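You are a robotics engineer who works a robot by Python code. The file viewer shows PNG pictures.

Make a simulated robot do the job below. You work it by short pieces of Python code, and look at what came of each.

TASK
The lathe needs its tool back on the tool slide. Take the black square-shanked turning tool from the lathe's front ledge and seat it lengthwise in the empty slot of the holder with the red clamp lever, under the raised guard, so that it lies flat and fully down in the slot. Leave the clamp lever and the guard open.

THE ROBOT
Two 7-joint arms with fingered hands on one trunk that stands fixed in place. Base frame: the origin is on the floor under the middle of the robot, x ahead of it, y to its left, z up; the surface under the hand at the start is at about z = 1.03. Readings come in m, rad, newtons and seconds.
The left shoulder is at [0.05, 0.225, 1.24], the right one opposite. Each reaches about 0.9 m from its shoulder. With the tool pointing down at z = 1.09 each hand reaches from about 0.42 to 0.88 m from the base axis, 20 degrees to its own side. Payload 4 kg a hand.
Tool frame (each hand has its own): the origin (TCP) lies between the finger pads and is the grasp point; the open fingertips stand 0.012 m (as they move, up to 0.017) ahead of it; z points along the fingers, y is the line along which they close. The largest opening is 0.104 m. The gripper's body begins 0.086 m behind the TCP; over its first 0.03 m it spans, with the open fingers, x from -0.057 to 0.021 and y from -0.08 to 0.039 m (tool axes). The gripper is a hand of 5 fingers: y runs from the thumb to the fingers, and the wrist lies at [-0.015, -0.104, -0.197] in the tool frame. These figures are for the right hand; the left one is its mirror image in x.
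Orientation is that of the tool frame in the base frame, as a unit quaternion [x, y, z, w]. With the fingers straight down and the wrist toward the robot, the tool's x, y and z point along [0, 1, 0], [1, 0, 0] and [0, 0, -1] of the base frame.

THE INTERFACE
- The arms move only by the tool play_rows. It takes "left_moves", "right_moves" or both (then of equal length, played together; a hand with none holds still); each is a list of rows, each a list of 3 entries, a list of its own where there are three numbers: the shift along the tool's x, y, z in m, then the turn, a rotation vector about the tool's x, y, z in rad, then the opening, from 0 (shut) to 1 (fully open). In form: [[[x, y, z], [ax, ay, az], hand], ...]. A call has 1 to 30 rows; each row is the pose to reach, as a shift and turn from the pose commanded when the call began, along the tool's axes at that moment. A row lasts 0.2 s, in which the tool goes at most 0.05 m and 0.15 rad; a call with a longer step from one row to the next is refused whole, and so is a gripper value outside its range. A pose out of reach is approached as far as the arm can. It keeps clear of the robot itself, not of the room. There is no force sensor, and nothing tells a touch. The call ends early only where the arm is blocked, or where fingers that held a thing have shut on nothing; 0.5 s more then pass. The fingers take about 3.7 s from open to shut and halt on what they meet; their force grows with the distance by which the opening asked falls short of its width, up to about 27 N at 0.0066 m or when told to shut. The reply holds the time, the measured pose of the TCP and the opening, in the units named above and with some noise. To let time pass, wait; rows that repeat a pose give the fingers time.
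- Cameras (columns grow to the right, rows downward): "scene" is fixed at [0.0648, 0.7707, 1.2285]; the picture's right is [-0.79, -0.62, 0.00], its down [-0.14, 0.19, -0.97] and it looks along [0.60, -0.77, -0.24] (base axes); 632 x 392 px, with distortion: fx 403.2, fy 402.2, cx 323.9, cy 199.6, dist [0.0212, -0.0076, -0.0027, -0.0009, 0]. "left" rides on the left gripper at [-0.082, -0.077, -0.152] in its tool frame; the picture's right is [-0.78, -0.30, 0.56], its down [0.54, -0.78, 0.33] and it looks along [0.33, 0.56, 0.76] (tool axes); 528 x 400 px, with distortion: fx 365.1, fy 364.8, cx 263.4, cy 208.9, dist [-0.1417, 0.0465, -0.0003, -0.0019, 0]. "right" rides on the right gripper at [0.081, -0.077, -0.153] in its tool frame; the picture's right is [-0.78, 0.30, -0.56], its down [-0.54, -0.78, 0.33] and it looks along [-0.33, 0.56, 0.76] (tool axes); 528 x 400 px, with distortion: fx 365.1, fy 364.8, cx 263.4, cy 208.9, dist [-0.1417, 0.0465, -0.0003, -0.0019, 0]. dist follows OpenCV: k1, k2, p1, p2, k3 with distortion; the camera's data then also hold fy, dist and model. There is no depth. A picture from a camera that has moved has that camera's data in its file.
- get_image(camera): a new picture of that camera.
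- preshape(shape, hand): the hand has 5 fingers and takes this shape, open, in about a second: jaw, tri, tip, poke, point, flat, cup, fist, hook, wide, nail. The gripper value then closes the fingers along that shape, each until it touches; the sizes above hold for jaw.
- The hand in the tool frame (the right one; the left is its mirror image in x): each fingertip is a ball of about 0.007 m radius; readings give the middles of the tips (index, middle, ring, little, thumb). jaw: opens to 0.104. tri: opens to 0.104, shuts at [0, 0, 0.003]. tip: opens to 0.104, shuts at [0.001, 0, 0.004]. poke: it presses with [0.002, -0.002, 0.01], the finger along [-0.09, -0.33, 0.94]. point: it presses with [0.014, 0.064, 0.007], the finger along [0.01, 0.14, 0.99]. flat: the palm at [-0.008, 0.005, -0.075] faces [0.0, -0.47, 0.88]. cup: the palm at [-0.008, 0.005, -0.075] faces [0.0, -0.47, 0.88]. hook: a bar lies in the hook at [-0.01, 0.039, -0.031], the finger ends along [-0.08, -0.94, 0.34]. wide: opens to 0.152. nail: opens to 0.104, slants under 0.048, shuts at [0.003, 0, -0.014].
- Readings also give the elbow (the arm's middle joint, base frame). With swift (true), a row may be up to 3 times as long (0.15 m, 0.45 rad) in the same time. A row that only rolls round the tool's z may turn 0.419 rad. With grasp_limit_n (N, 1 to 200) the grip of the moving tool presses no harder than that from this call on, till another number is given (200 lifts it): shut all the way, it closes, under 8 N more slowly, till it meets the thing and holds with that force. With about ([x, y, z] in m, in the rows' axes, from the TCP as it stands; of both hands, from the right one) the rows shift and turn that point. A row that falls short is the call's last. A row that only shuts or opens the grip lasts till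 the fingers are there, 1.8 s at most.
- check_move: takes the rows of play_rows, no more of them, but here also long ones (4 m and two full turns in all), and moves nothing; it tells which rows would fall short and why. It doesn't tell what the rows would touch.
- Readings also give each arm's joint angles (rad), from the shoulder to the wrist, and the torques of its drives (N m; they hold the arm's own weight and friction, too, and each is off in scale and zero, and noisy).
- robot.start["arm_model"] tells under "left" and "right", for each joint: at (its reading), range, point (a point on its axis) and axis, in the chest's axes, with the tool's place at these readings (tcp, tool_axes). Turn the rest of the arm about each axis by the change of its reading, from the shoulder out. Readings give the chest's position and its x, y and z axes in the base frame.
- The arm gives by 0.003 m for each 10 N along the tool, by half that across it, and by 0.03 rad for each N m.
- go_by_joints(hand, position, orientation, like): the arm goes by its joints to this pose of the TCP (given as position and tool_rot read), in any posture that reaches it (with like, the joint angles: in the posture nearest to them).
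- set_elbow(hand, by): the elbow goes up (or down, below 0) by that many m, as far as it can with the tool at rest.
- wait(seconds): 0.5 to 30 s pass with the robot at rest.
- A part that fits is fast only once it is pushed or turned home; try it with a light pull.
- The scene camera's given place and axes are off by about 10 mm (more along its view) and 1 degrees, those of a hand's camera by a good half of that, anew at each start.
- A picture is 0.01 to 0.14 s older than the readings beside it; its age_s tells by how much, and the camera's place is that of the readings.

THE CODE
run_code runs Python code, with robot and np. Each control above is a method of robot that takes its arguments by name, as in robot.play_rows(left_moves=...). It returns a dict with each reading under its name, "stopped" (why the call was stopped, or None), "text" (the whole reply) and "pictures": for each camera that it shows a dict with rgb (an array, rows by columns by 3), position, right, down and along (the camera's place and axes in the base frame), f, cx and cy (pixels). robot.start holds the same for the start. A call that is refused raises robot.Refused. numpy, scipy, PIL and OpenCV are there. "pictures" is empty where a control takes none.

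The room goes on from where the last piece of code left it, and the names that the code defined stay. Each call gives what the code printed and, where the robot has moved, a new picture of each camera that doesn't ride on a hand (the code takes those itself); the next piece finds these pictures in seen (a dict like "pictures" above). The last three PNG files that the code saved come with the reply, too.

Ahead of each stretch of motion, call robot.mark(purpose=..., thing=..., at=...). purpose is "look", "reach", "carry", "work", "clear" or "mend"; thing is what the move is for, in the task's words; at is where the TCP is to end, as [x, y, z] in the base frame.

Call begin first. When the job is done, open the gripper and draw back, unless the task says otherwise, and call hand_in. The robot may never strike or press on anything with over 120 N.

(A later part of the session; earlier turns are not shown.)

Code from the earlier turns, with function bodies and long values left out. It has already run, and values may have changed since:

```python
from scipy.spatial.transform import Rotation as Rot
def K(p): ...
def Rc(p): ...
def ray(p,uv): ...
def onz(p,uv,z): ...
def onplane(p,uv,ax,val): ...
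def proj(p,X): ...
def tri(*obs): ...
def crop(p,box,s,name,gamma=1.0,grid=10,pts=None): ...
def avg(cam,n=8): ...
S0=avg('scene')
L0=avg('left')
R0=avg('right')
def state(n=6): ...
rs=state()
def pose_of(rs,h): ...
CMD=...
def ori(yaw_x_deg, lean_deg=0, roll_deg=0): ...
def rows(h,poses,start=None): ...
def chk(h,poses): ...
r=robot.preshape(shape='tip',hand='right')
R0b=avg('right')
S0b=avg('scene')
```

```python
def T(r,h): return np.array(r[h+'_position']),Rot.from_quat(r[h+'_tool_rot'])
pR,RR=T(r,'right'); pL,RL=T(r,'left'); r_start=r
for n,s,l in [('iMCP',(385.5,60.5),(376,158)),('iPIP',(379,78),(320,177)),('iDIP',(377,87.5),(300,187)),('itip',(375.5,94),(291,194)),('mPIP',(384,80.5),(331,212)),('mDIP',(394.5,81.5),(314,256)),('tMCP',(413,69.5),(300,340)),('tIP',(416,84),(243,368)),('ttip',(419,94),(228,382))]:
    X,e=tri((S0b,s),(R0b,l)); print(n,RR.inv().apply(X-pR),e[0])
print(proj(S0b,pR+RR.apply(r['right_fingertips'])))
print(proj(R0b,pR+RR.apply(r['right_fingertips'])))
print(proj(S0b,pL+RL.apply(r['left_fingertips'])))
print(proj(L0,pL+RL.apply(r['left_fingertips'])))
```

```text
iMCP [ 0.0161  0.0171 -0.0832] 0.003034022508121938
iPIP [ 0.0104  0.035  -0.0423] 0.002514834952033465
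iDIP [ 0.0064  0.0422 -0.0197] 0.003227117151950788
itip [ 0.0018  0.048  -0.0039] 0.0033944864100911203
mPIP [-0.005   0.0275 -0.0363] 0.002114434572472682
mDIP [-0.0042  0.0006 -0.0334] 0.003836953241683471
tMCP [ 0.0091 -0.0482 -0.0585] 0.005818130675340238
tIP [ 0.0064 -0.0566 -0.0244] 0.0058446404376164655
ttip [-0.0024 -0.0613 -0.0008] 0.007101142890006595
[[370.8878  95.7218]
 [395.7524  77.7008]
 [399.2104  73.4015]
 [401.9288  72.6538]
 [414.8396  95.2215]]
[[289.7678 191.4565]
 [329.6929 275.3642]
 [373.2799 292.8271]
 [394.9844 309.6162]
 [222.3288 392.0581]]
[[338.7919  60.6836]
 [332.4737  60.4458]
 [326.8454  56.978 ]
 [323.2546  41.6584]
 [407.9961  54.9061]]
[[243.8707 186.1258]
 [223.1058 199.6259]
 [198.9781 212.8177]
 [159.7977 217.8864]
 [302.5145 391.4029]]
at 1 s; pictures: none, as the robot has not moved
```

```python
from scipy.spatial.transform import Slerp, RotationSpline
from scipy.interpolate import PchipInterpolator, CubicSpline
def seg(a,b,ra,rb,n=5): return [(np.array(a)*(1-t)+np.array(b)*t,ra*(1-t)+rb*t) for t in np.linspace(0,1,n)]
def hand_model(h,shape,g):
    w=0.007+0.052*g; S=[]
    def add(name,l): S.extend([(name,c,r_) for c,r_ in l])
    def finger(name,m,tip):
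        m=np.array(m);tip=np.array(tip); pip=(m+tip)/2+[0,0.013*(1-g)+0.004,0]
        add(name,seg(m,pip,.012,.01)+seg(pip,tip,.01,.007))
    def curl(name,m,p,d): add(name,seg(m,p,.012,.01)+seg(p,d,.01,.009))
    finger('index',[.013,.026,-.079],[0.001 if shape=='tip' else .006,w,.004])
    if shape=='tip': curl('mid',[-.007,.028,-.077],[-.007,.036,-.032],[-.008,.008,-.03])
    else: finger('mid',[-.007,.028,-.077],[-.011,w,.004])
    if shape=='jaw':
        finger('ring',[-.027,.024,-.079],[-.028,w,0]);finger('little',[-.046,.015,-.085],[-.043,w,-.014])
    else:
        curl('ring',[-.027,.024,-.079],[-.026,.03,-.037],[-.026,.003,-.038]);curl('little',[-.046,.015,-.085],[-.042,.02,-.05],[-.04,0,-.045])
    tm=[.006,-.03-.016*g,-.055]; ti=[.003,-.024-.032*g,-.021]
    add('thumb',seg([.006,-.03,-.1],tm,.02,.014)+seg(tm,ti,.013,.011)+seg(ti,[0,-w,.003],.011,.008))
    for x in(.008,-.015,-.042): add('palm',seg([x,.02,-.083],[x*.6-.006,-.04,-.118],.016,.02))
    add('wrist',seg([-.015,-.06,-.14],[-.015,-.104,-.197],.036,.05))
    add('cam',seg([.081,-.077,-.153],[.09,-.092,-.173],.03,.03,2)+seg([.081,-.085,-.16],[0,-.08,-.16],.015,.015))
    if h=='left': S=[(n,c*[-1,1,1],r_) for n,c,r_ in S]
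    return S
ZL=1.034
BOX={'headstock':([.541,-.85,.5],[1.1,.275,ZL]),'upper':([.588,-.035,1.0],[1.1,.26,1.092]),'cover':([.697,-.035,1.0],[1.1,.255,1.37]),'panel':([.684,-.85,1.095],[1.1,-.05,1.36]),'vent':([.715,-.85,1.0],[1.1,-.05,1.1]),
'microm':([.63,0,1.09],[.7,.165,1.11]),'rag':([.585,-.45,1.0],[.71,-.268,1.06]),'block':([.603,.318,.6],[.742,.438,.793]),'post':([.643,.400,.79],[.676,.418,.865]),'guardside':([.52,.585,1.05],[1.0,.63,1.7]),'bed':([.53,.27,.3],[1.1,.9,.69])}
CAP={'estop':([.668,-.11,1.142],[.69,-.11,1.142],.022),'handle':([.63,-.107,1.256],[.68,-.107,1.256],.009),'wheel':([.69,-.107,1.228],[.7,-.107,1.228],.042),'lever':([.655,.412,.85],[.654,.468,.907],.01)}
def clear(h,shape,poses,skip=()):
    best={}
    for i,(p,R,g) in enumerate(poses):
        S=hand_model(h,shape,g); C=np.array(p)+R.apply([c for _,c,_ in S]); rr=np.array([r_ for *_,r_ in S])
        D={k:np.linalg.norm(np.maximum(0,np.maximum(np.array(a)-C,C-np.array(b))),axis=1)-rr for k,(a,b) in BOX.items()}
        for k,(a,b,r_) in CAP.items():
            a=np.array(a);b=np.array(b);t=np.clip((C-a)@(b-a)/((b-a)@(b-a)),0,1); D[k]=np.linalg.norm(C-a-t[:,None]*(b-a),axis=1)-rr-r_
        for k,d in D.items():
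            j=d.argmin()
            if k not in best or d[j]<best[k][0]: best[k]=(round(float(d[j]),4),S[j][0],i)
    return {k:v for k,v in sorted(best.items(),key=lambda kv:kv[1][0]) if v[0]<0.06}
GRIP={'left':1.,'right':1.}
def path(h,way,n,ease=True,start=None):
    p0,R0_=start or CMD[h]
    W=[(np.array(p0),R0_,GRIP[h])]+[(np.array(p,float),R,g) for p,R,g in way]
    d=[0]+[max(np.linalg.norm(b[0]-a[0]),(a[1].inv()*b[1]).magnitude()/3.5,1e-4) for a,b in zip(W,W[1:])]
    s=np.cumsum(d)/sum(d); t=np.arange(1,n+1)/n
    if ease: t=0.45*t+0.55*(3*t**2-2*t**3)
    t=np.clip(t,0,1)
    Pp=PchipInterpolator(s,np.array([w[0] for w in W]))(t)
    rv=PchipInterpolator(s,np.array([(R0_.inv()*w[1]).as_rotvec() for w in W]))(t)
    G=np.interp(t,s,[w[2] for w in W])
    return [(Pp[i],R0_*Rot.from_rotvec(rv[i]),G[i]) for i in range(n)]
def steps(h,poses):
    a=[(CMD[h][0],CMD[h][1],0)]+poses
    return max(np.linalg.norm(y[0]-x[0]) for x,y in zip(a,a[1:])),max((x[1].inv()*y[1]).magnitude() for x,y in zip(a,a[1:]))
def play(left=None,right=None,**kw):
    global last
    a={}
    if left: a['left_moves']=rows('left',left)
    if right: a['right_moves']=rows('right',right)
    r=robot.play_rows(**a,**kw); last=r
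    print('stopped:',r['stopped'],'t',r['time'])
    for h,ps in(('left',left),('right',right)):
        if ps:
            p,R=T(r,h)
            print(h,'pos',p,'err',p-ps[-1][0],'rot err',(R*ps[-1][1].inv()).as_rotvec(),'open',r[h+'_opening']); print('  tips',r[h+'_fingertips'],'\n  q',r[h+'_joint angles'],'tau',r[h+'_joint torques'],'elbow',r[h+'_elbow'])
            CMD[h]=(np.array(ps[-1][0]),ps[-1][1]) if not r['stopped'] else (p,R); GRIP[h]=ps[-1][2]
    if r['stopped']: print(r['text'])
    return r
ps=path('right',[([0.575,-0.185,1.16],ori(118,20),0.6),([0.618,-0.183,1.085],ori(134.6,35),0.36)],13)
print(clear('right','tip',ps),steps('right',ps)); chk('right',ps)
print(clear('right','tip',[([0.65,-0.193,1.046],ori(134.6,35),0.36)]))
```

```text
{'estop': (0.0232, 'mid', 12), 'wheel': (0.028, 'index', 0), 'handle': (0.0302, 'index', 2), 'panel': (0.0346, 'ring', 12), 'headstock': (0.0401, 'index', 12)} (np.float64(0.01725703829688501), 0.08629842969232215)
every row is in reach
right fingertips at the last pose, as now bent (base frame): [[0.66, -0.142, 1.085], [0.604, -0.173, 1.126], [0.606, -0.18, 1.144], [0.611, -0.188, 1.153], [0.577, -0.225, 1.085]]
{'headstock': (0.0011, 'index', 0), 'panel': (0.0031, 'ring', 0), 'estop': (0.0178, 'palm', 0), 'vent': (0.0336, 'ring', 0), 'rag': (0.0477, 'thumb', 0), 'wheel': (0.057, 'palm', 0)}
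at 1 s; pictures: scene
```

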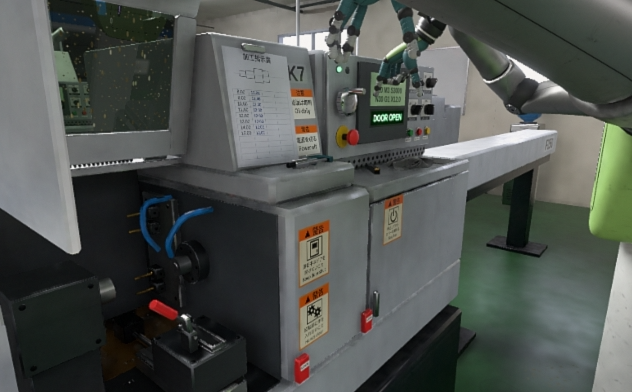

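```python
ps=path('right',[([0.575,-0.185,1.16],ori(118,20),0.6),([0.618,-0.183,1.085],ori(134.6,35),0.36)],14)
r1=play(right=ps)
R1=avg('right');S1=avg('scene')
crop(R1,(0,0,528,400),2,'a.png',0.7,50)
crop(S1,(330,80,470,200),8,'b.png',0.7)
```

```text
stopped: None t 4.2
right pos [ 0.6171 -0.1819  1.0851] err [-0.0009  0.0011  0.0001] rot err [-0.0048 -0.0018 -0.0013] open 0.0344
  tips [[0.0005, 0.0238, 0.0043], [-0.0081, -0.0038, -0.0469], [-0.0249, -0.0066, -0.0551], [-0.0355, -0.009, -0.0625], [0.0002, -0.0262, 0.0033]] 
  q [1.276, 0.77, -1.152, 1.913, 0.745, -1.319, 0.086] tau [12.49, 2.39, 10.37, 0.95, -0.85, 0.46, 0.23] elbow [0.3052, -0.4552, 1.1718]
at 4 s; pictures: scene, a.png, b.png
```

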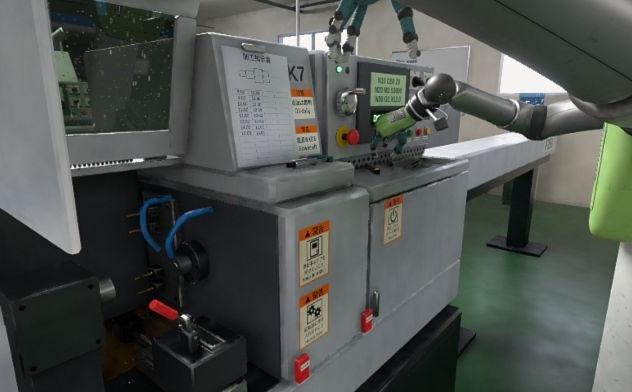

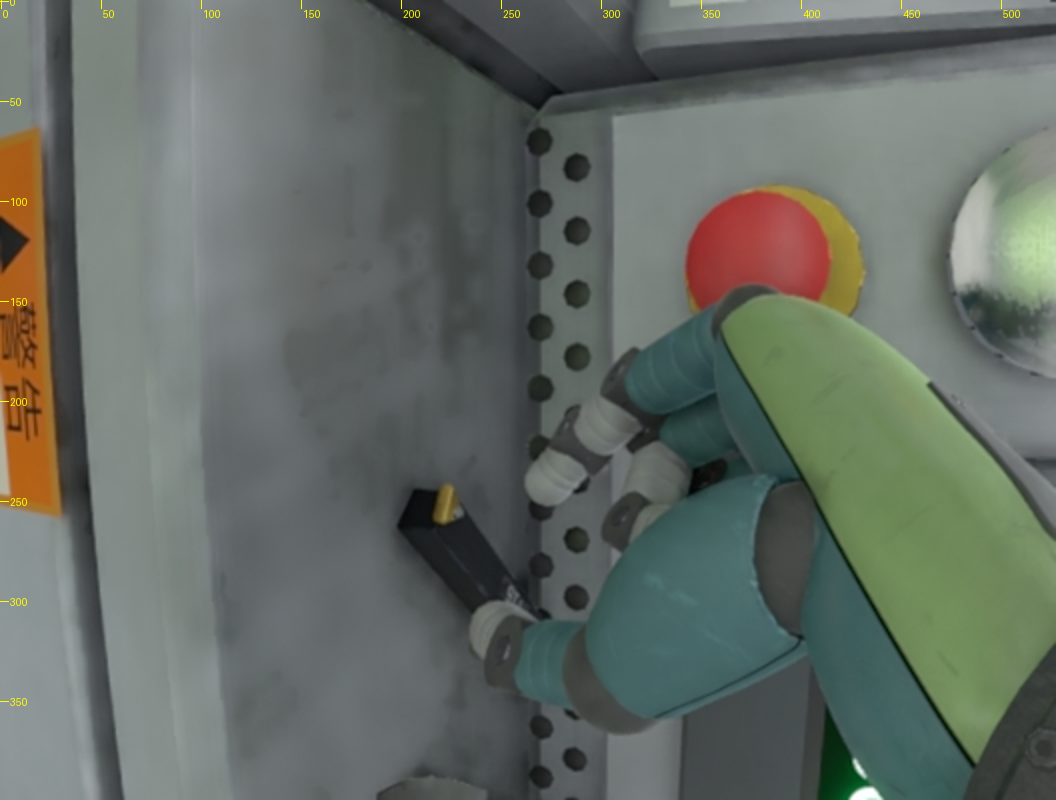

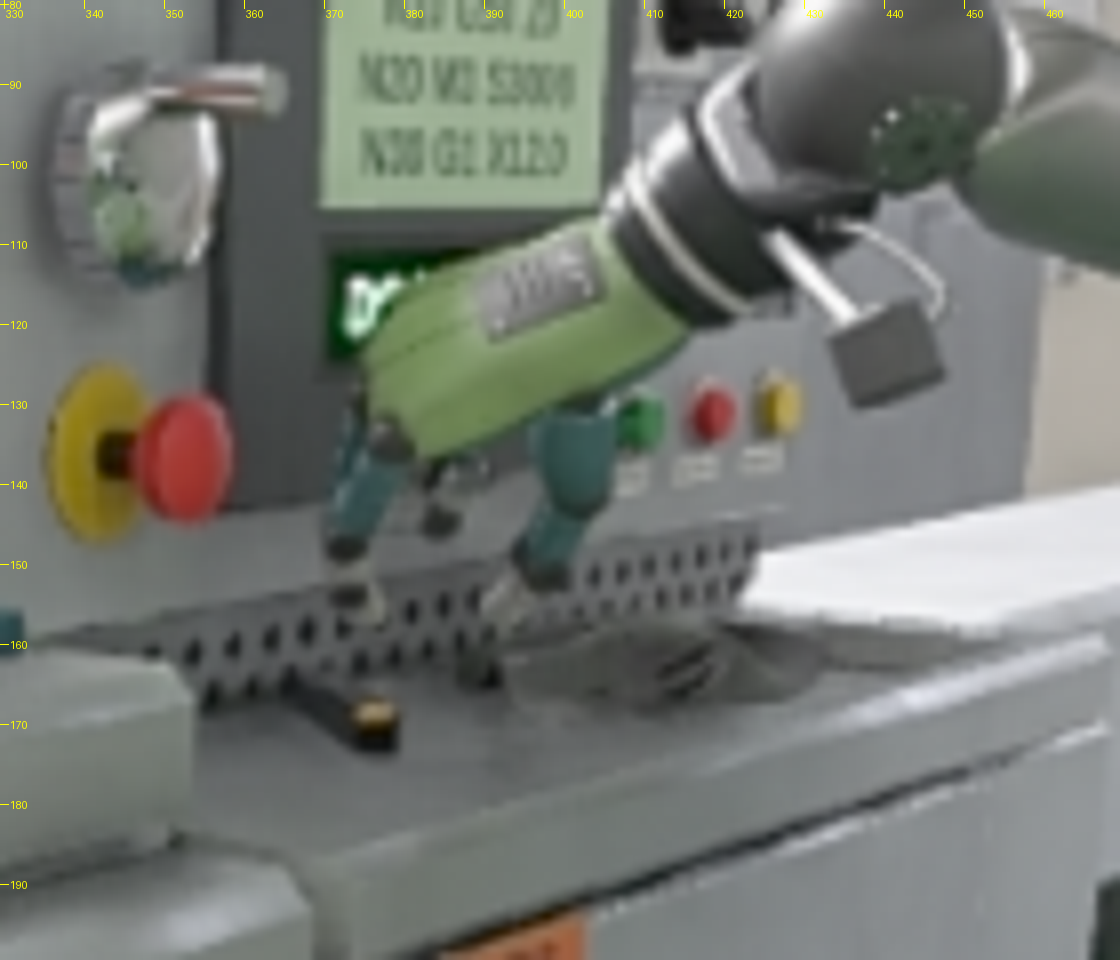

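```python
crop(R1,(185,215,305,345),8,'a.png',0.5,pts=proj(R1,T(r1,'right')[0]+T(r1,'right')[1].apply(r1['right_fingertips'])))
crop(R1,(0,50,60,270),5,'b.png',0.7)
crop(R0b,(20,275,140,360),8,'c.png',0.7)
```

```text
at 4 s; pictures: a.png, b.png, c.png
```

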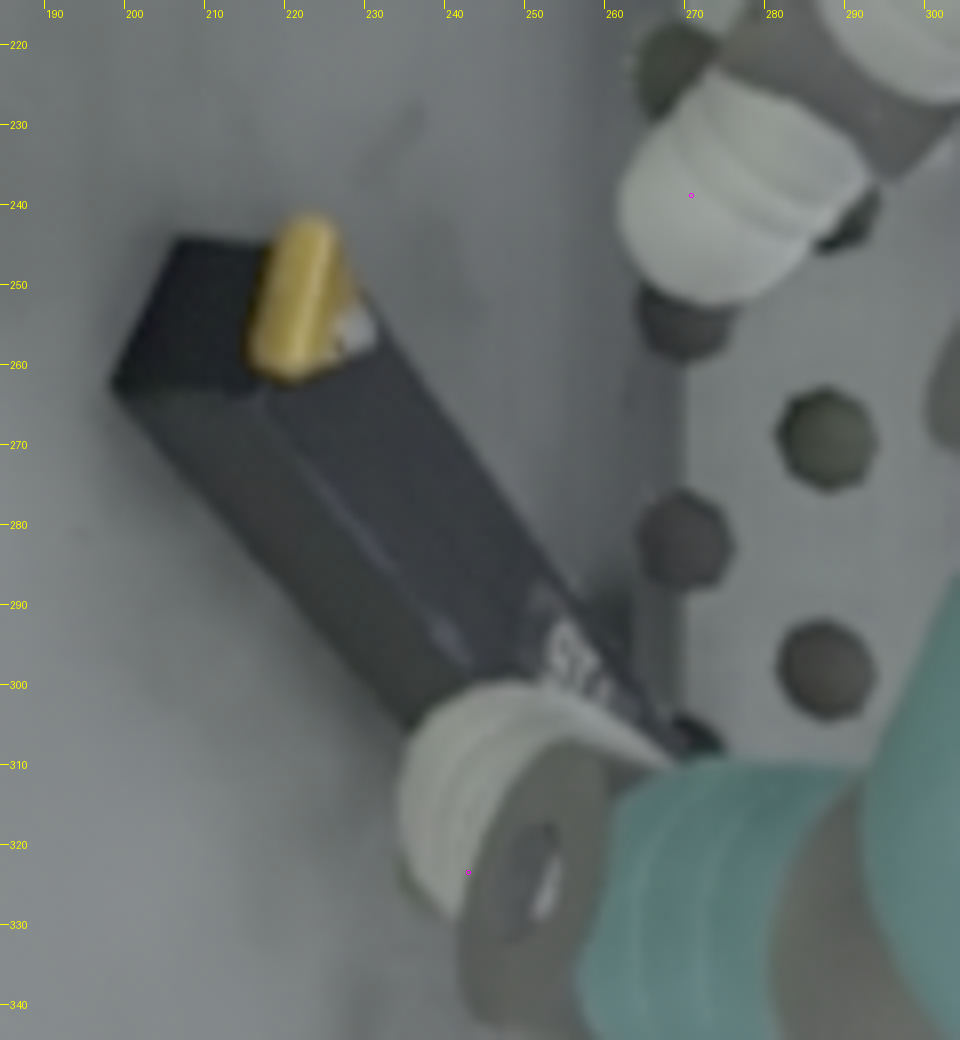

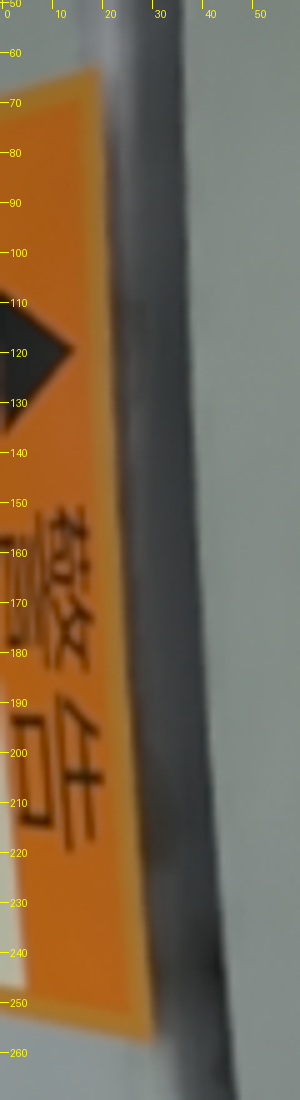

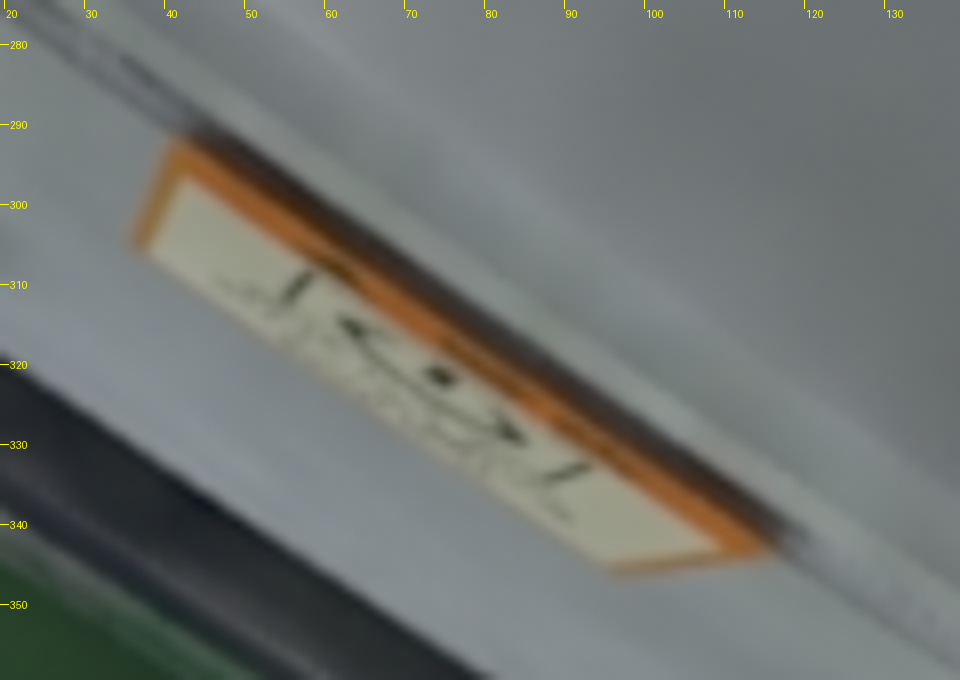

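```python
crop(R1,(255,0,440,170),6,'a.png',0.7)
crop(R0b,(100,90,250,220),8,'b.png',0.7)
crop(R0b,(175,248,270,290),12,'c.png',0.45,5)
```

```text
at 4 s; pictures: a.png, b.png, c.png
```

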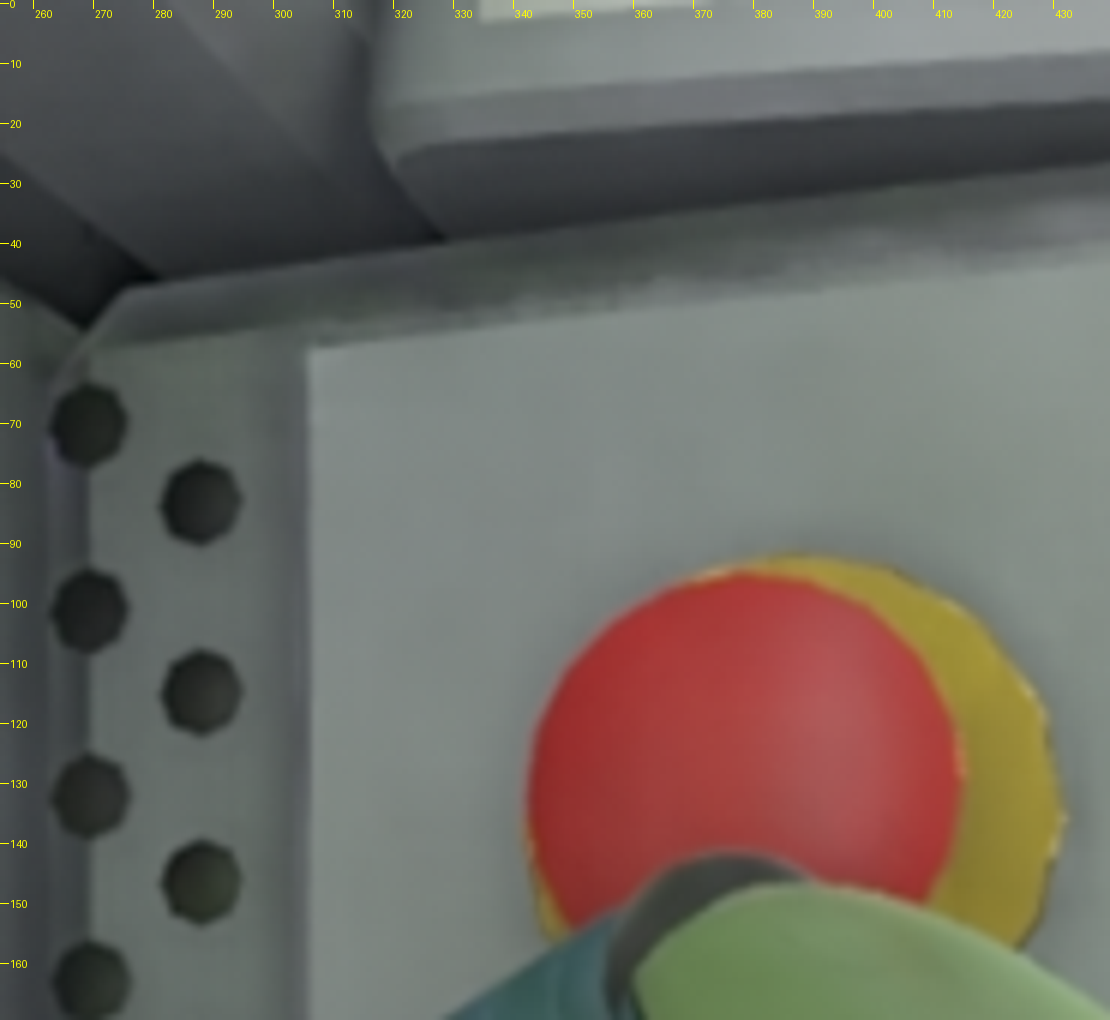

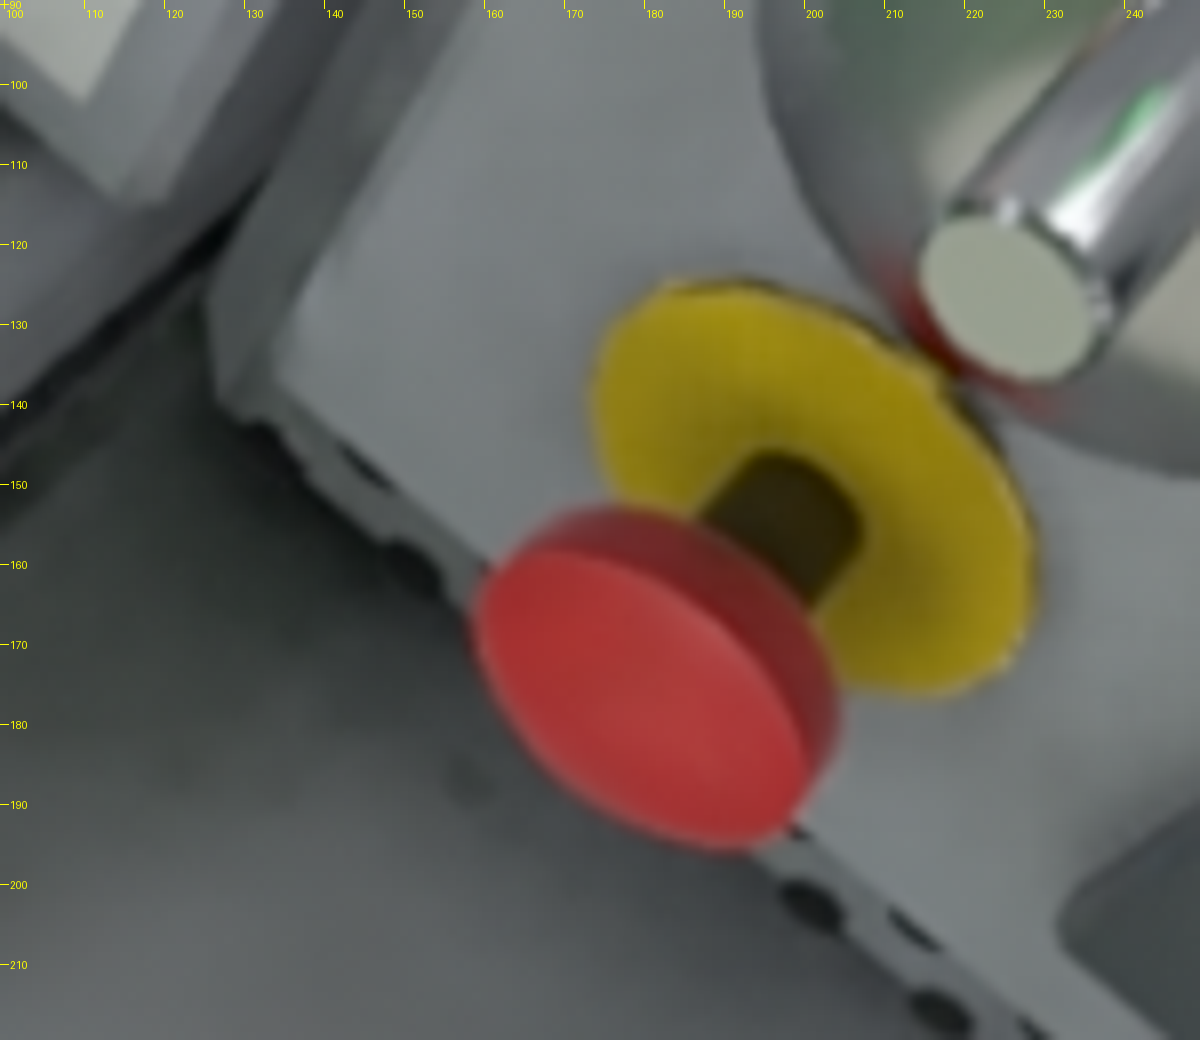

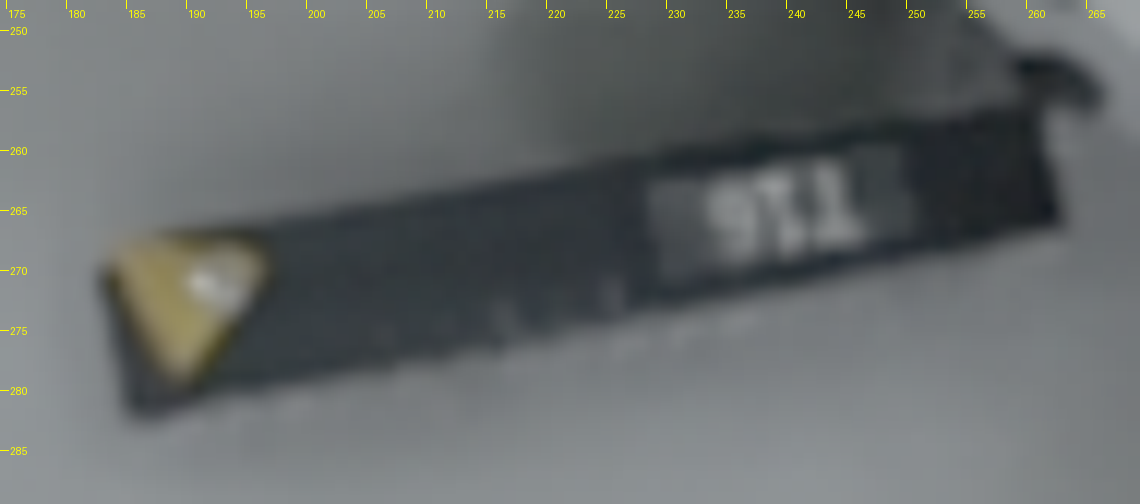

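```python
from scipy.optimize import least_squares
V={'S':(S0,'scene'),'L0':(L0,'left'),'R0':(R0b,'right'),'R1':(R1,'right')}
h0=[(201,202.7),(217,216.3),(232.7,229.3),(248,242.3),(262.7,254.3),(277.3,266.3),(291,277.7)]
h1=[(269.3,70),(269.3,101),(269.5,132),(269.7,163),(269.8,193.7),(270,223.5),(270,253.3),(270,282),(287.7,83),(287.7,114.7),(288,146.3),(288,178),(287.7,269.3),(287.5,298)]
for a in h0:
    b=min(h1,key=lambda b:tri((R0b,a),(R1,b))[1][0]); print(a,b,tri((R0b,a),(R1,b)))
OBS={
'l3tl':{'R0':(41.5,291),'R1':(19.5,62.5)},'l3tr':{'R0':(117,344),'R1':(30.5,259),'S':(402.8,193.2)},
'tA':{'R0':(182.3,269.8),'R1':(206.7,243.8)},'tB':{'R0':(185.2,283),'R1':(197.7,262.7),'S':(379.2,173.4)},
'screw':{'R0':(192.7,270.7),'R1':(229,255.5)},'T16':{'R0':(239.7,264.8),'R1':(257,298)},
'estop':{'R0':(179.3,177),'R1':(378.3,130.5),'S':(353.5,136.8)},'lbr':{'R0':(109.5,102.3),'R1':(334.5,3),'S':(319.5,152.3)},
'pc':{'R0':(133.7,137),'R1':(305.5,57.5)},'htip':{'S':(363.8,90.7),'R0':(225.5,126.7)},'blamp':{'S':(347.3,70.3),'R0':(345.5,45)},
'anvil':{'L0':(478,42),'R0':(44,119),'S':(329.5,158.5)},
'hnl':{'S':(193,360.5),'L0':(297.7,265.5)},'hnr':{'S':(237.5,336.5),'L0':(339.5,247.7)},'hfl':{'S':(157.7,337.5),'L0':(285.7,218)},
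'w1tl':{'S':(298.5,230),'L0':(360,229.7)},'w1tr':{'S':(329.5,219.5),'L0':(427,200.5)},'w1bl':{'S':(300,287),'L0':(385,251)},'w2br':{'S':(328,332),'L0':(452,249)},
}
def tipw(r,h,i): p,R=T(r,h); return p+R.apply(r[h+'_fingertips'][i])
KNOWN=[('R1',tipw(r1,'right',0),(273.5,240.5),2.),('R0',tipw(r_start,'right',0),(290,194),2.),('S',tipw(r_start,'right',0),(375.3,94),1.),('S',tipw(r_start,'right',4),(419,93.7),1.),('S',tipw(r1,'right',0),(375.7,155.7),1.),('S',tipw(r1,'right',4),(392,155.5),1.),('S',tipw(r_start,'left',4),(413,53.5),1.5)]
CAMS=['scene','left','right']
def corr(p,c,d=None):
    q=dict(p); R=Rc(p); U,_,Vt=np.linalg.svd(R); R=U@Vt
    q['position']=np.array(p['position'])+R@c[:3]; R2=R@Rot.from_rotvec(c[3:]).as_matrix()
    if d is not None: q['position']=q['position']+d[:3]; R2=Rot.from_rotvec(d[3:]).as_matrix()@R2
    q['right'],q['down'],q['along']=R2.T; return q
def BA(verbose=True,extra=None):
    global CAL,PT,VC
    names=list(OBS); vn=[v for v in V if v!='S']
    X0=np.array([tri(*[(V[v][0],uv) for v,uv in OBS[n].items()])[0] for n in names])
    def unpack(x):
        cal=dict(zip(CAMS,x[:18].reshape(3,6))); dv=dict(zip(vn,x[18:18+6*len(vn)].reshape(-1,6))); X=dict(zip(names,x[18+6*len(vn):].reshape(-1,3)))
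        return cal,dv,X,{v:corr(V[v][0],cal[V[v][1]],dv.get(v)) for v in V}
    def f(x):
        cal,dv,X,vc=unpack(x); res=[]
        for v in V:
            ns=[n for n in names if v in OBS[n]]
            if ns: res.append(((proj(vc[v],np.array([X[n] for n in ns]))-np.array([OBS[n][v] for n in ns]))/0.6).ravel())
        for v,Xk,uv,s in KNOWN: res.append((proj(vc[v],Xk)[0]-uv)/s)
        res.append(cal['scene']/[.007,.007,.012,.012,.012,.012])
        for c in CAMS[1:]: res.append(cal[c]/[.004,.004,.006,.007,.007,.007])
        for v in vn: res.append(dv[v]/[.0004,.0004,.0004,.001,.001,.001])
        if extra: res.append(np.array(extra(X)))
        return np.concatenate(res)
    s=least_squares(f,np.r_[np.zeros(18+6*len(vn)),X0.ravel()],loss='soft_l1',f_scale=2,x_scale=0.01)
    CAL,dv,PT,VC=unpack(s.x); sd=np.sqrt(np.diag(np.linalg.inv(s.jac.T@s.jac)))
    if verbose:
        for i,c in enumerate(CAMS): print(c,CAL[c],sd[6*i:6*i+6])
        for i,n in enumerate(names): print(n,PT[n],'sd',sd[18+6*len(vn)+3*i:][:3],{v:round(float(np.linalg.norm(proj(VC[v],PT[n])[0]-uv)),1) for v,uv in OBS[n].items()})
        print([(v,(proj(VC[v],Xk)[0]-uv).round(1)) for v,Xk,uv,s_ in KNOWN])
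BA()
```

```text
(201, 202.7) (269.8, 193.7) (array([ 0.7179, -0.1491,  1.0434]), [0.000771595658936847, 0.0007715956589368258])
(217, 216.3) (270, 223.5) (array([ 0.7172, -0.1732,  1.0435]), [0.0010596015108445302, 0.001059601510844505])
(232.7, 229.3) (270, 253.3) (array([ 0.7173, -0.1977,  1.0431]), [0.001063496539803346, 0.0010634965398033833])
(248, 242.3) (270, 282) (array([ 0.7168, -0.2221,  1.0431]), [0.0013661996732173137, 0.001366199673217349])
(262.7, 254.3) (287.5, 298) (array([ 0.7042, -0.2331,  1.064 ]), [0.005583046992363452, 0.005583046992363549])
(277.3, 266.3) (287.5, 298) (array([ 0.702 , -0.243 ,  1.0675]), [0.016308179578286945, 0.016308179578287115])
(291, 277.7) (287.5, 298) (array([ 0.6957, -0.2498,  1.0743]), [0.026299657653825043, 0.026299657653824863])
scene [-0.0026  0.001  -0.0055 -0.0042 -0.0081 -0.0009] [0.0039 0.0044 0.0055 0.0039 0.0037 0.0049]
left [-0.0082 -0.0034  0.0088 -0.0012 -0.0034 -0.0075] [0.0035 0.0032 0.0038 0.0056 0.0055 0.0057]
right [-0.001  -0.0009 -0.0072  0.0007 -0.001   0.0014] [0.0013 0.0013 0.0022 0.0044 0.004  0.0052]
l3tl [ 0.5493 -0.0726  0.9901] sd [0.0018 0.0013 0.0022] {'R0': 0.2, 'R1': 0.1}
l3tr [ 0.5475 -0.167   0.9907] sd [0.0017 0.0012 0.0019] {'R0': 0.5, 'R1': 0.3, 'S': 0.3}
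tA [ 0.6423 -0.1744  1.0307] sd [0.0018 0.0009 0.0014] {'R0': 0.2, 'R1': 0.1}
tB [ 0.6319 -0.1847  1.0305] sd [0.0016 0.0009 0.0013] {'R0': 0.1, 'R1': 0.1, 'S': 0.3}
screw [ 0.6414 -0.1805  1.048 ] sd [0.0017 0.0009 0.0013] {'R0': 0.0, 'R1': 0.0}
T16 [ 0.683  -0.2237  1.0462] sd [0.002  0.0011 0.0014] {'R0': 0.9, 'R1': 0.6}
estop [ 0.6654 -0.105   1.1354] sd [0.0013 0.0009 0.001 ] {'R0': 0.1, 'R1': 0.1, 'S': 0.2}
lbr [ 0.7029 -0.0104  1.1013] sd [0.0015 0.0013 0.0012] {'R0': 0.3, 'R1': 0.2, 'S': 0.3}
pc [ 0.705  -0.0458  1.0783] sd [0.0016 0.0012 0.0012] {'R0': 0.1, 'R1': 0.1}
htip [ 0.6354 -0.1026  1.2518] sd [0.0015 0.001  0.0015] {'S': 0.1, 'R0': 0.0}
blamp [ 0.7018 -0.1236  1.3047] sd [0.0023 0.0012 0.0015] {'S': 0.3, 'R0': 0.1}
anvil [0.6491 0.0175 1.0937] sd [0.0016 0.0014 0.0017] {'L0': 0.2, 'R0': 0.0, 'S': 0.3}
hnl [0.6238 0.437  0.7888] sd [0.0042 0.0037 0.0042] {'S': 0.1, 'L0': 0.1}
hnr [0.6238 0.3393 0.7865] sd [0.0038 0.0034 0.0039] {'S': 0.0, 'L0': 0.0}
hfl [0.7401 0.4364 0.7877] sd [0.0047 0.0037 0.0043] {'S': 0.3, 'L0': 0.3}
w1tl [0.5505 0.241  0.9918] sd [0.0026 0.0027 0.0025] {'S': 0.0, 'L0': 0.0}
w1tr [0.5495 0.1462 0.9902] sd [0.0023 0.0023 0.0023] {'S': 0.3, 'L0': 0.2}
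w1bl [0.5496 0.2407 0.8751] sd [0.003  0.0029 0.0031] {'S': 0.1, 'L0': 0.1}
w2br [0.5524 0.1479 0.7298] sd [0.0033 0.0031 0.0038] {'S': 0.1, 'L0': 0.1}
[('R1', array([-0.6, -0.9])), ('R0', array([ 0.9, -0.2])), ('S', array([-0.2,  0. ])), ('S', array([ 0. , -0.2])), ('S', array([-0.6,  0.4])), ('S', array([ 1.1, -0.1])), ('S', array([-0.3, -0. ]))]
at 4 s; pictures: none, as the robot has not moved
```

```python
for i,(a,b) in enumerate(zip(h0[:4],h1[4:8])): OBS['v%d'%i]={'R0':a,'R1':b}
def extra(X):
    return [(X['hnl'][2]-X['hnr'][2])/.0005,(X['hnl'][2]-X['hfl'][2])/.0005,(X['w1tl'][2]-X['w1tr'][2])/.0005,(X['w1tl'][0]-X['w1bl'][0])/.0005,(X['w1tr'][0]-X['w2br'][0])/.0005,(X['l3tl'][2]-X['l3tr'][2])/.0005,(X['v0'][2]-X['v3'][2])/.0003]
BA(False,extra); print(CAL)
A,B=PT['tA'],PT['tB']; print(A,B,PT['hnl'],PT['hnr'],PT['hfl'])
zt=A[2]+0.014
b1,b2=onz(VC['R0'],(261.3,255.8),zt),onz(VC['R0'],(263.2,266.6),zt)
print(b1,b2,np.linalg.norm(b1-b2))
E=(A+B)/2;Bk=(b1+b2)/2;u=(E-Bk)*[1,1,0];Lt=np.linalg.norm(u);u/=Lt;yaw=np.degrees(np.arctan2(u[1],u[0]));print(E,Lt,yaw)
def boxpts(c,R,dims,n=12):
    out=[]
    for ax in range(3):
        o=[i for i in range(3) if i!=ax]
        for s1 in(-.5,.5):
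            for s2 in(-.5,.5):
                for t in np.linspace(-.5,.5,n if ax==0 else 4):
                    v=np.zeros(3);v[ax]=t;v[o[0]]=s1;v[o[1]]=s2;out.append(c+R.apply(v*dims))
    return np.array(out)
c=E-u*Lt/2+[0,0,.007]; bp=boxpts(c,Rot.from_euler('z',yaw,degrees=True),np.array([Lt,.014,.014]))
crop(R1,(185,215,305,345),8,'a.png',0.5,pts=proj(VC['R1'],bp))
crop(R0b,(175,248,270,290),12,'c.png',0.45,5,pts=proj(VC['R0'],bp))
print('screen corner',tri((VC['S'],(357.5,143.5)),(VC['R0'],(232,205))))
```

```text
{'scene': array([-0.0029,  0.0028, -0.0068, -0.003 , -0.0074, -0.0041]), 'left': array([-0.0083, -0.0047,  0.0099, -0.0049, -0.0018, -0.0066]), 'right': array([-0.001 , -0.001 , -0.0081,  0.0002, -0.0016, -0.0008])}
[ 0.6417 -0.1744  1.0308] [ 0.6313 -0.1848  1.0306] [0.623  0.4369 0.7861] [0.622  0.3394 0.786 ] [0.7386 0.4365 0.7861]
[ 0.7113 -0.2444  1.0448] [ 0.701  -0.2531  1.0448] 0.013498164822872425
[ 0.6365 -0.1796  1.0307] 0.09813820350692769 135.2118230035111
screen corner (array([ 0.6928, -0.1635,  1.1125]), [0.0012935792898403592, 0.0012935792898403037])
at 4 s; pictures: a.png, c.png
```

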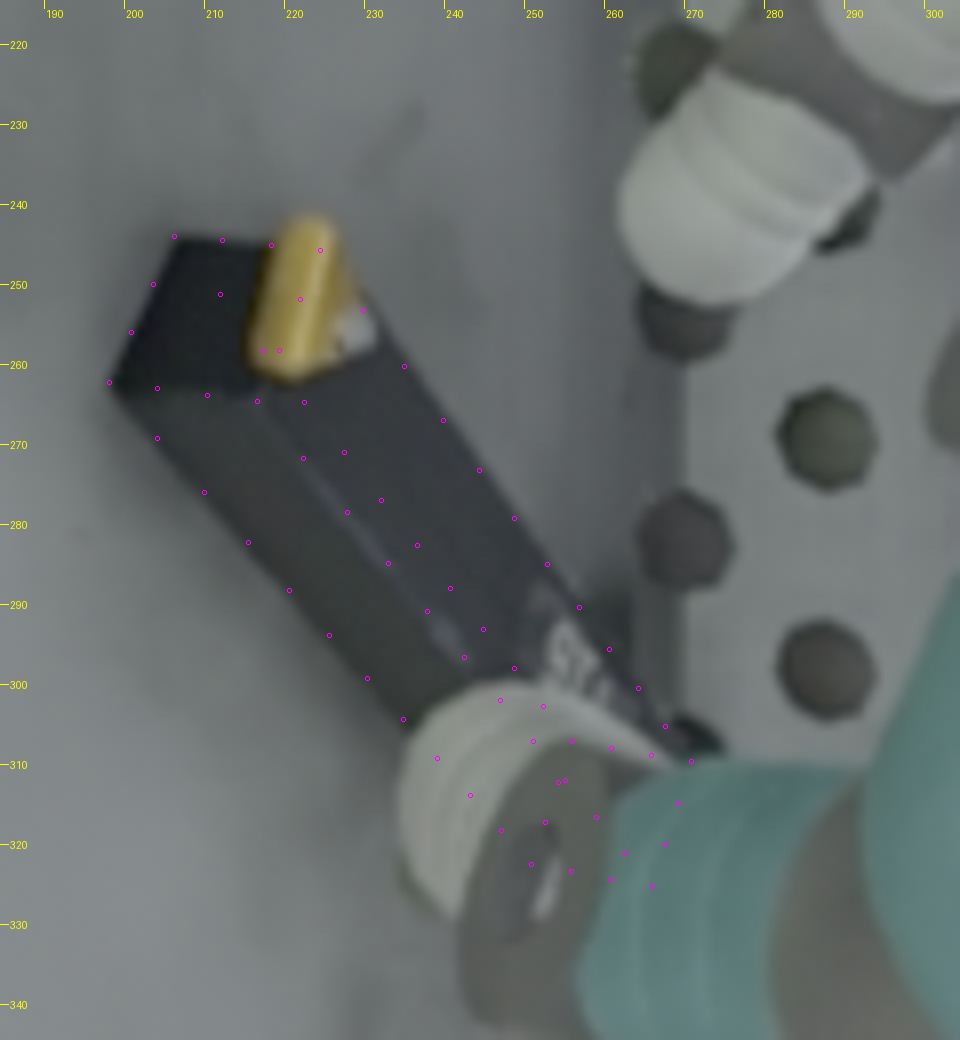

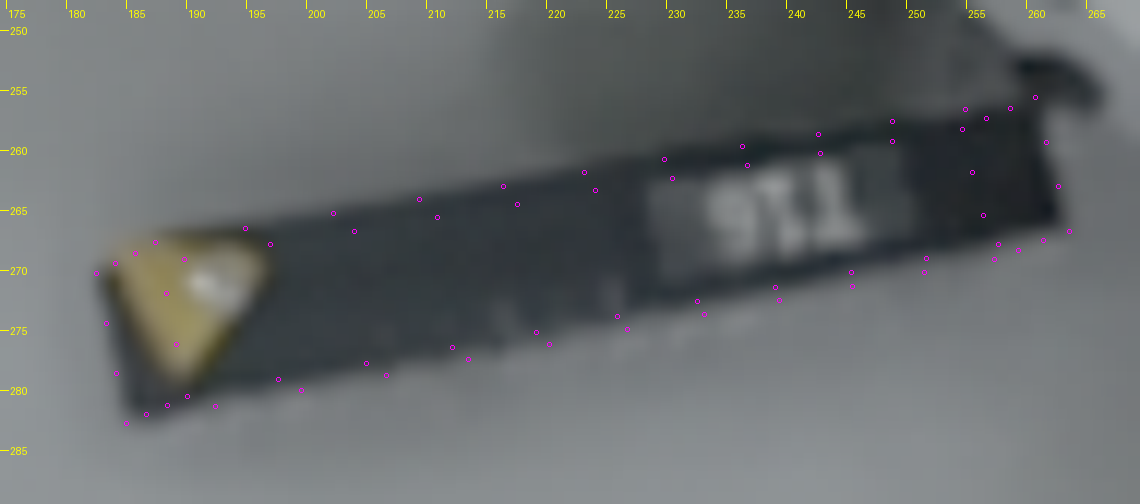

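```python
ZL=1.0307
BOX.update({'headstock':([.545,-.85,.5],[1.1,.285,ZL]),'upper':([.594,-.028,1.0],[1.1,.27,1.088]),'panel':([.692,-.85,1.072],[1.1,-.04,1.36]),'block':([.612,.328,.6],[.75,.448,.787]),'post':([.651,.411,.78],[.684,.429,.86])})
CAP.update({'estop':([.676,-.105,1.1354],[.70,-.105,1.1354],.022),'handle':([.638,-.1026,1.252],[.68,-.1026,1.252],.009),'wheel':([.70,-.103,1.224],[.71,-.103,1.224],.042),'lever':([.663,.423,.845],[.662,.479,.902],.01)})
Rg=ori(yaw,35); PIN=np.array([0.0005,-0.0005,0.004])
sg=0.026
pg=E-u*sg+[0,0,0.0095]-Rg.apply(PIN)
ps=path('right',[(pg+u*0.008+[0,0,0.02],Rg,0.36),(pg,Rg,0.36)],7)
print(pg,clear('right','tip',ps),steps('right',ps))
robot.mark(purpose='reach',thing='black turning tool',at=pg.tolist())
r2=play(right=ps)
R2=avg('right',4);S2=avg('scene',4)
crop(R2,(150,150,400,400),4,'a.png',0.6,20,pts=proj(corr(R2,CAL['right']),bp))
crop(S2,(330,100,470,200),8,'b.png',0.7)
```

```text
[ 0.654  -0.1962  1.0438] {'headstock': (0.0023, 'index', 6), 'panel': (0.0068, 'ring', 6), 'estop': (0.0187, 'mid', 3), 'vent': (0.0298, 'ring', 6), 'wheel': (0.0428, 'palm', 2), 'rag': (0.0443, 'thumb', 6)} (np.float64(0.010411052756058428), 0.0033906986985054724)
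stopped: None t 6.0
right pos [ 0.6528 -0.1952  1.0439] err [-0.0012  0.001   0.0001] rot err [-0.     -0.0005 -0.0038] open 0.0359
  tips [[0.0005, 0.0244, 0.0032], [-0.0081, -0.0038, -0.0469], [-0.0249, -0.0066, -0.0551], [-0.0371, -0.0076, -0.0617], [0.0003, -0.0264, 0.0024]] 
  q [1.215, 0.752, -1.168, 1.778, 0.707, -1.182, 0.021] tau [13.64, 3.29, 10.02, 1.43, -0.88, 0.59, 0.19] elbow [0.3061, -0.4498, 1.1572]
at 6 s; pictures: scene, a.png, b.png
```

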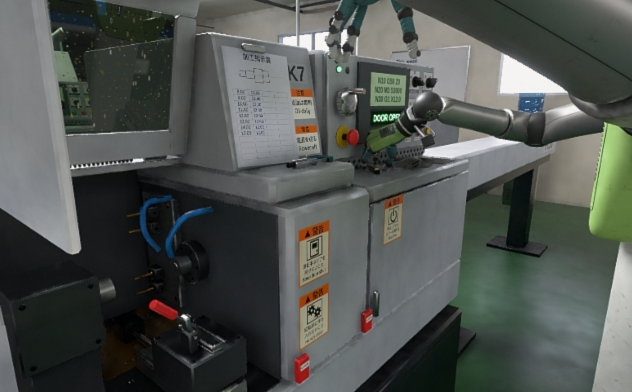

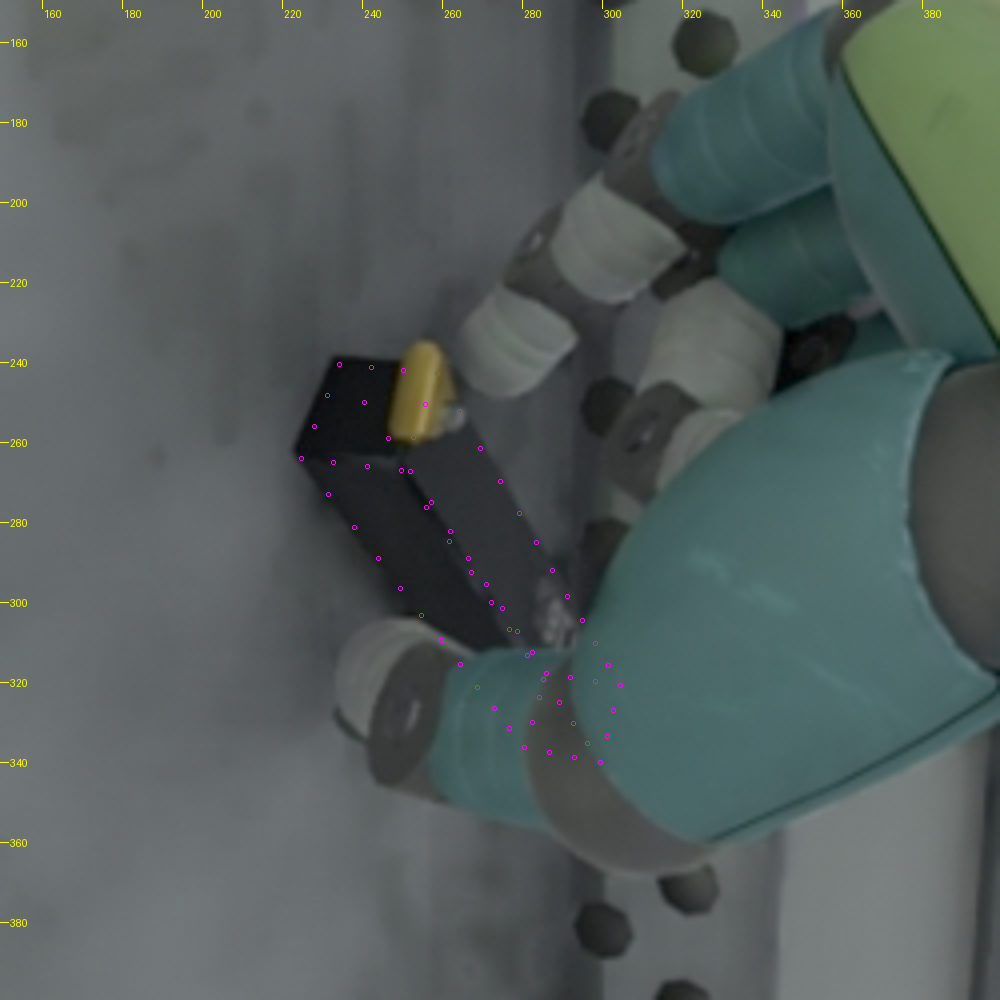

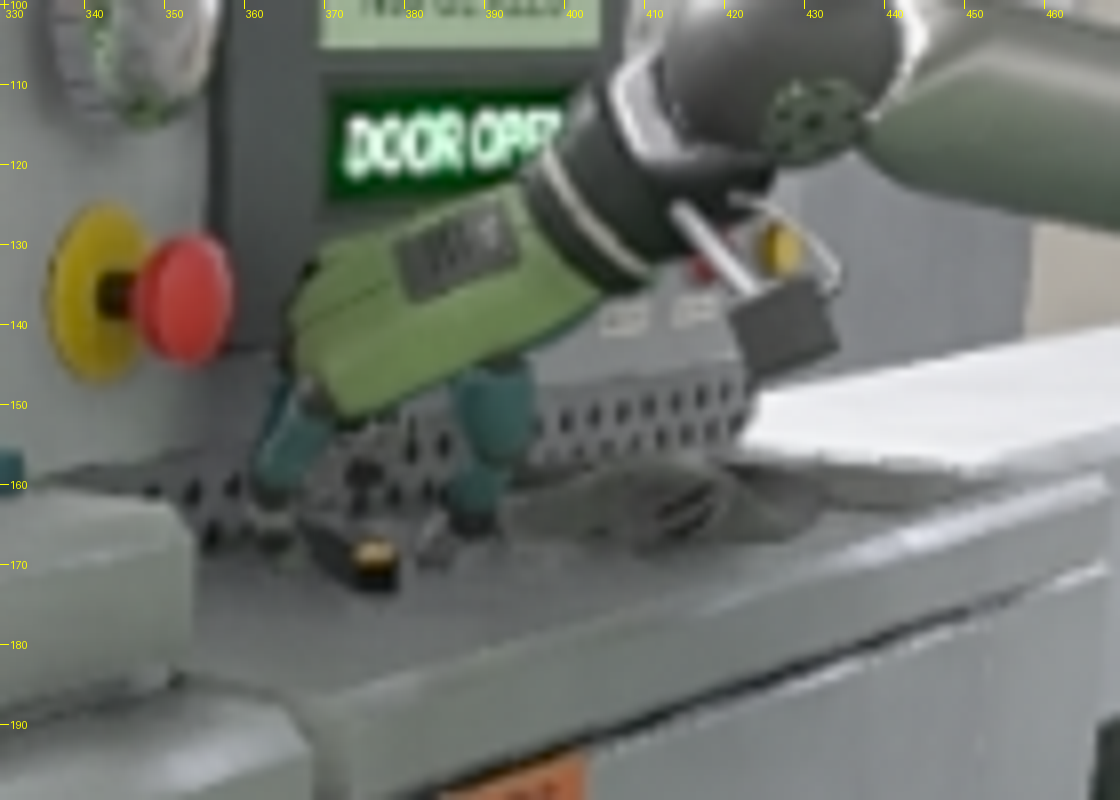

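```python
r3=play(right=[(pg,Rg,0.0)])
R3=avg('right',4)
crop(R3,(150,150,400,400),4,'a.png',0.6,20,pts=proj(corr(R3,CAL['right']),bp))
```

```text
stopped: None t 7.9
right pos [ 0.6528 -0.1951  1.0443] err [-0.0012  0.0011  0.0005] rot err [-0.0013 -0.002  -0.0018] open 0.0059
  tips [[0.0023, 0.0104, 0.0048], [-0.0091, -0.0041, -0.0518], [-0.0248, -0.0071, -0.0613], [-0.0354, -0.0067, -0.0682], [-0.0007, -0.0133, 0.0033]] 
  q [1.215, 0.752, -1.168, 1.778, 0.707, -1.182, 0.019] tau [14.36, 2.34, 9.59, 1.33, -0.6, 0.59, 0.1] elbow [0.3061, -0.4498, 1.1572]
at 8 s; pictures: scene, a.png
```

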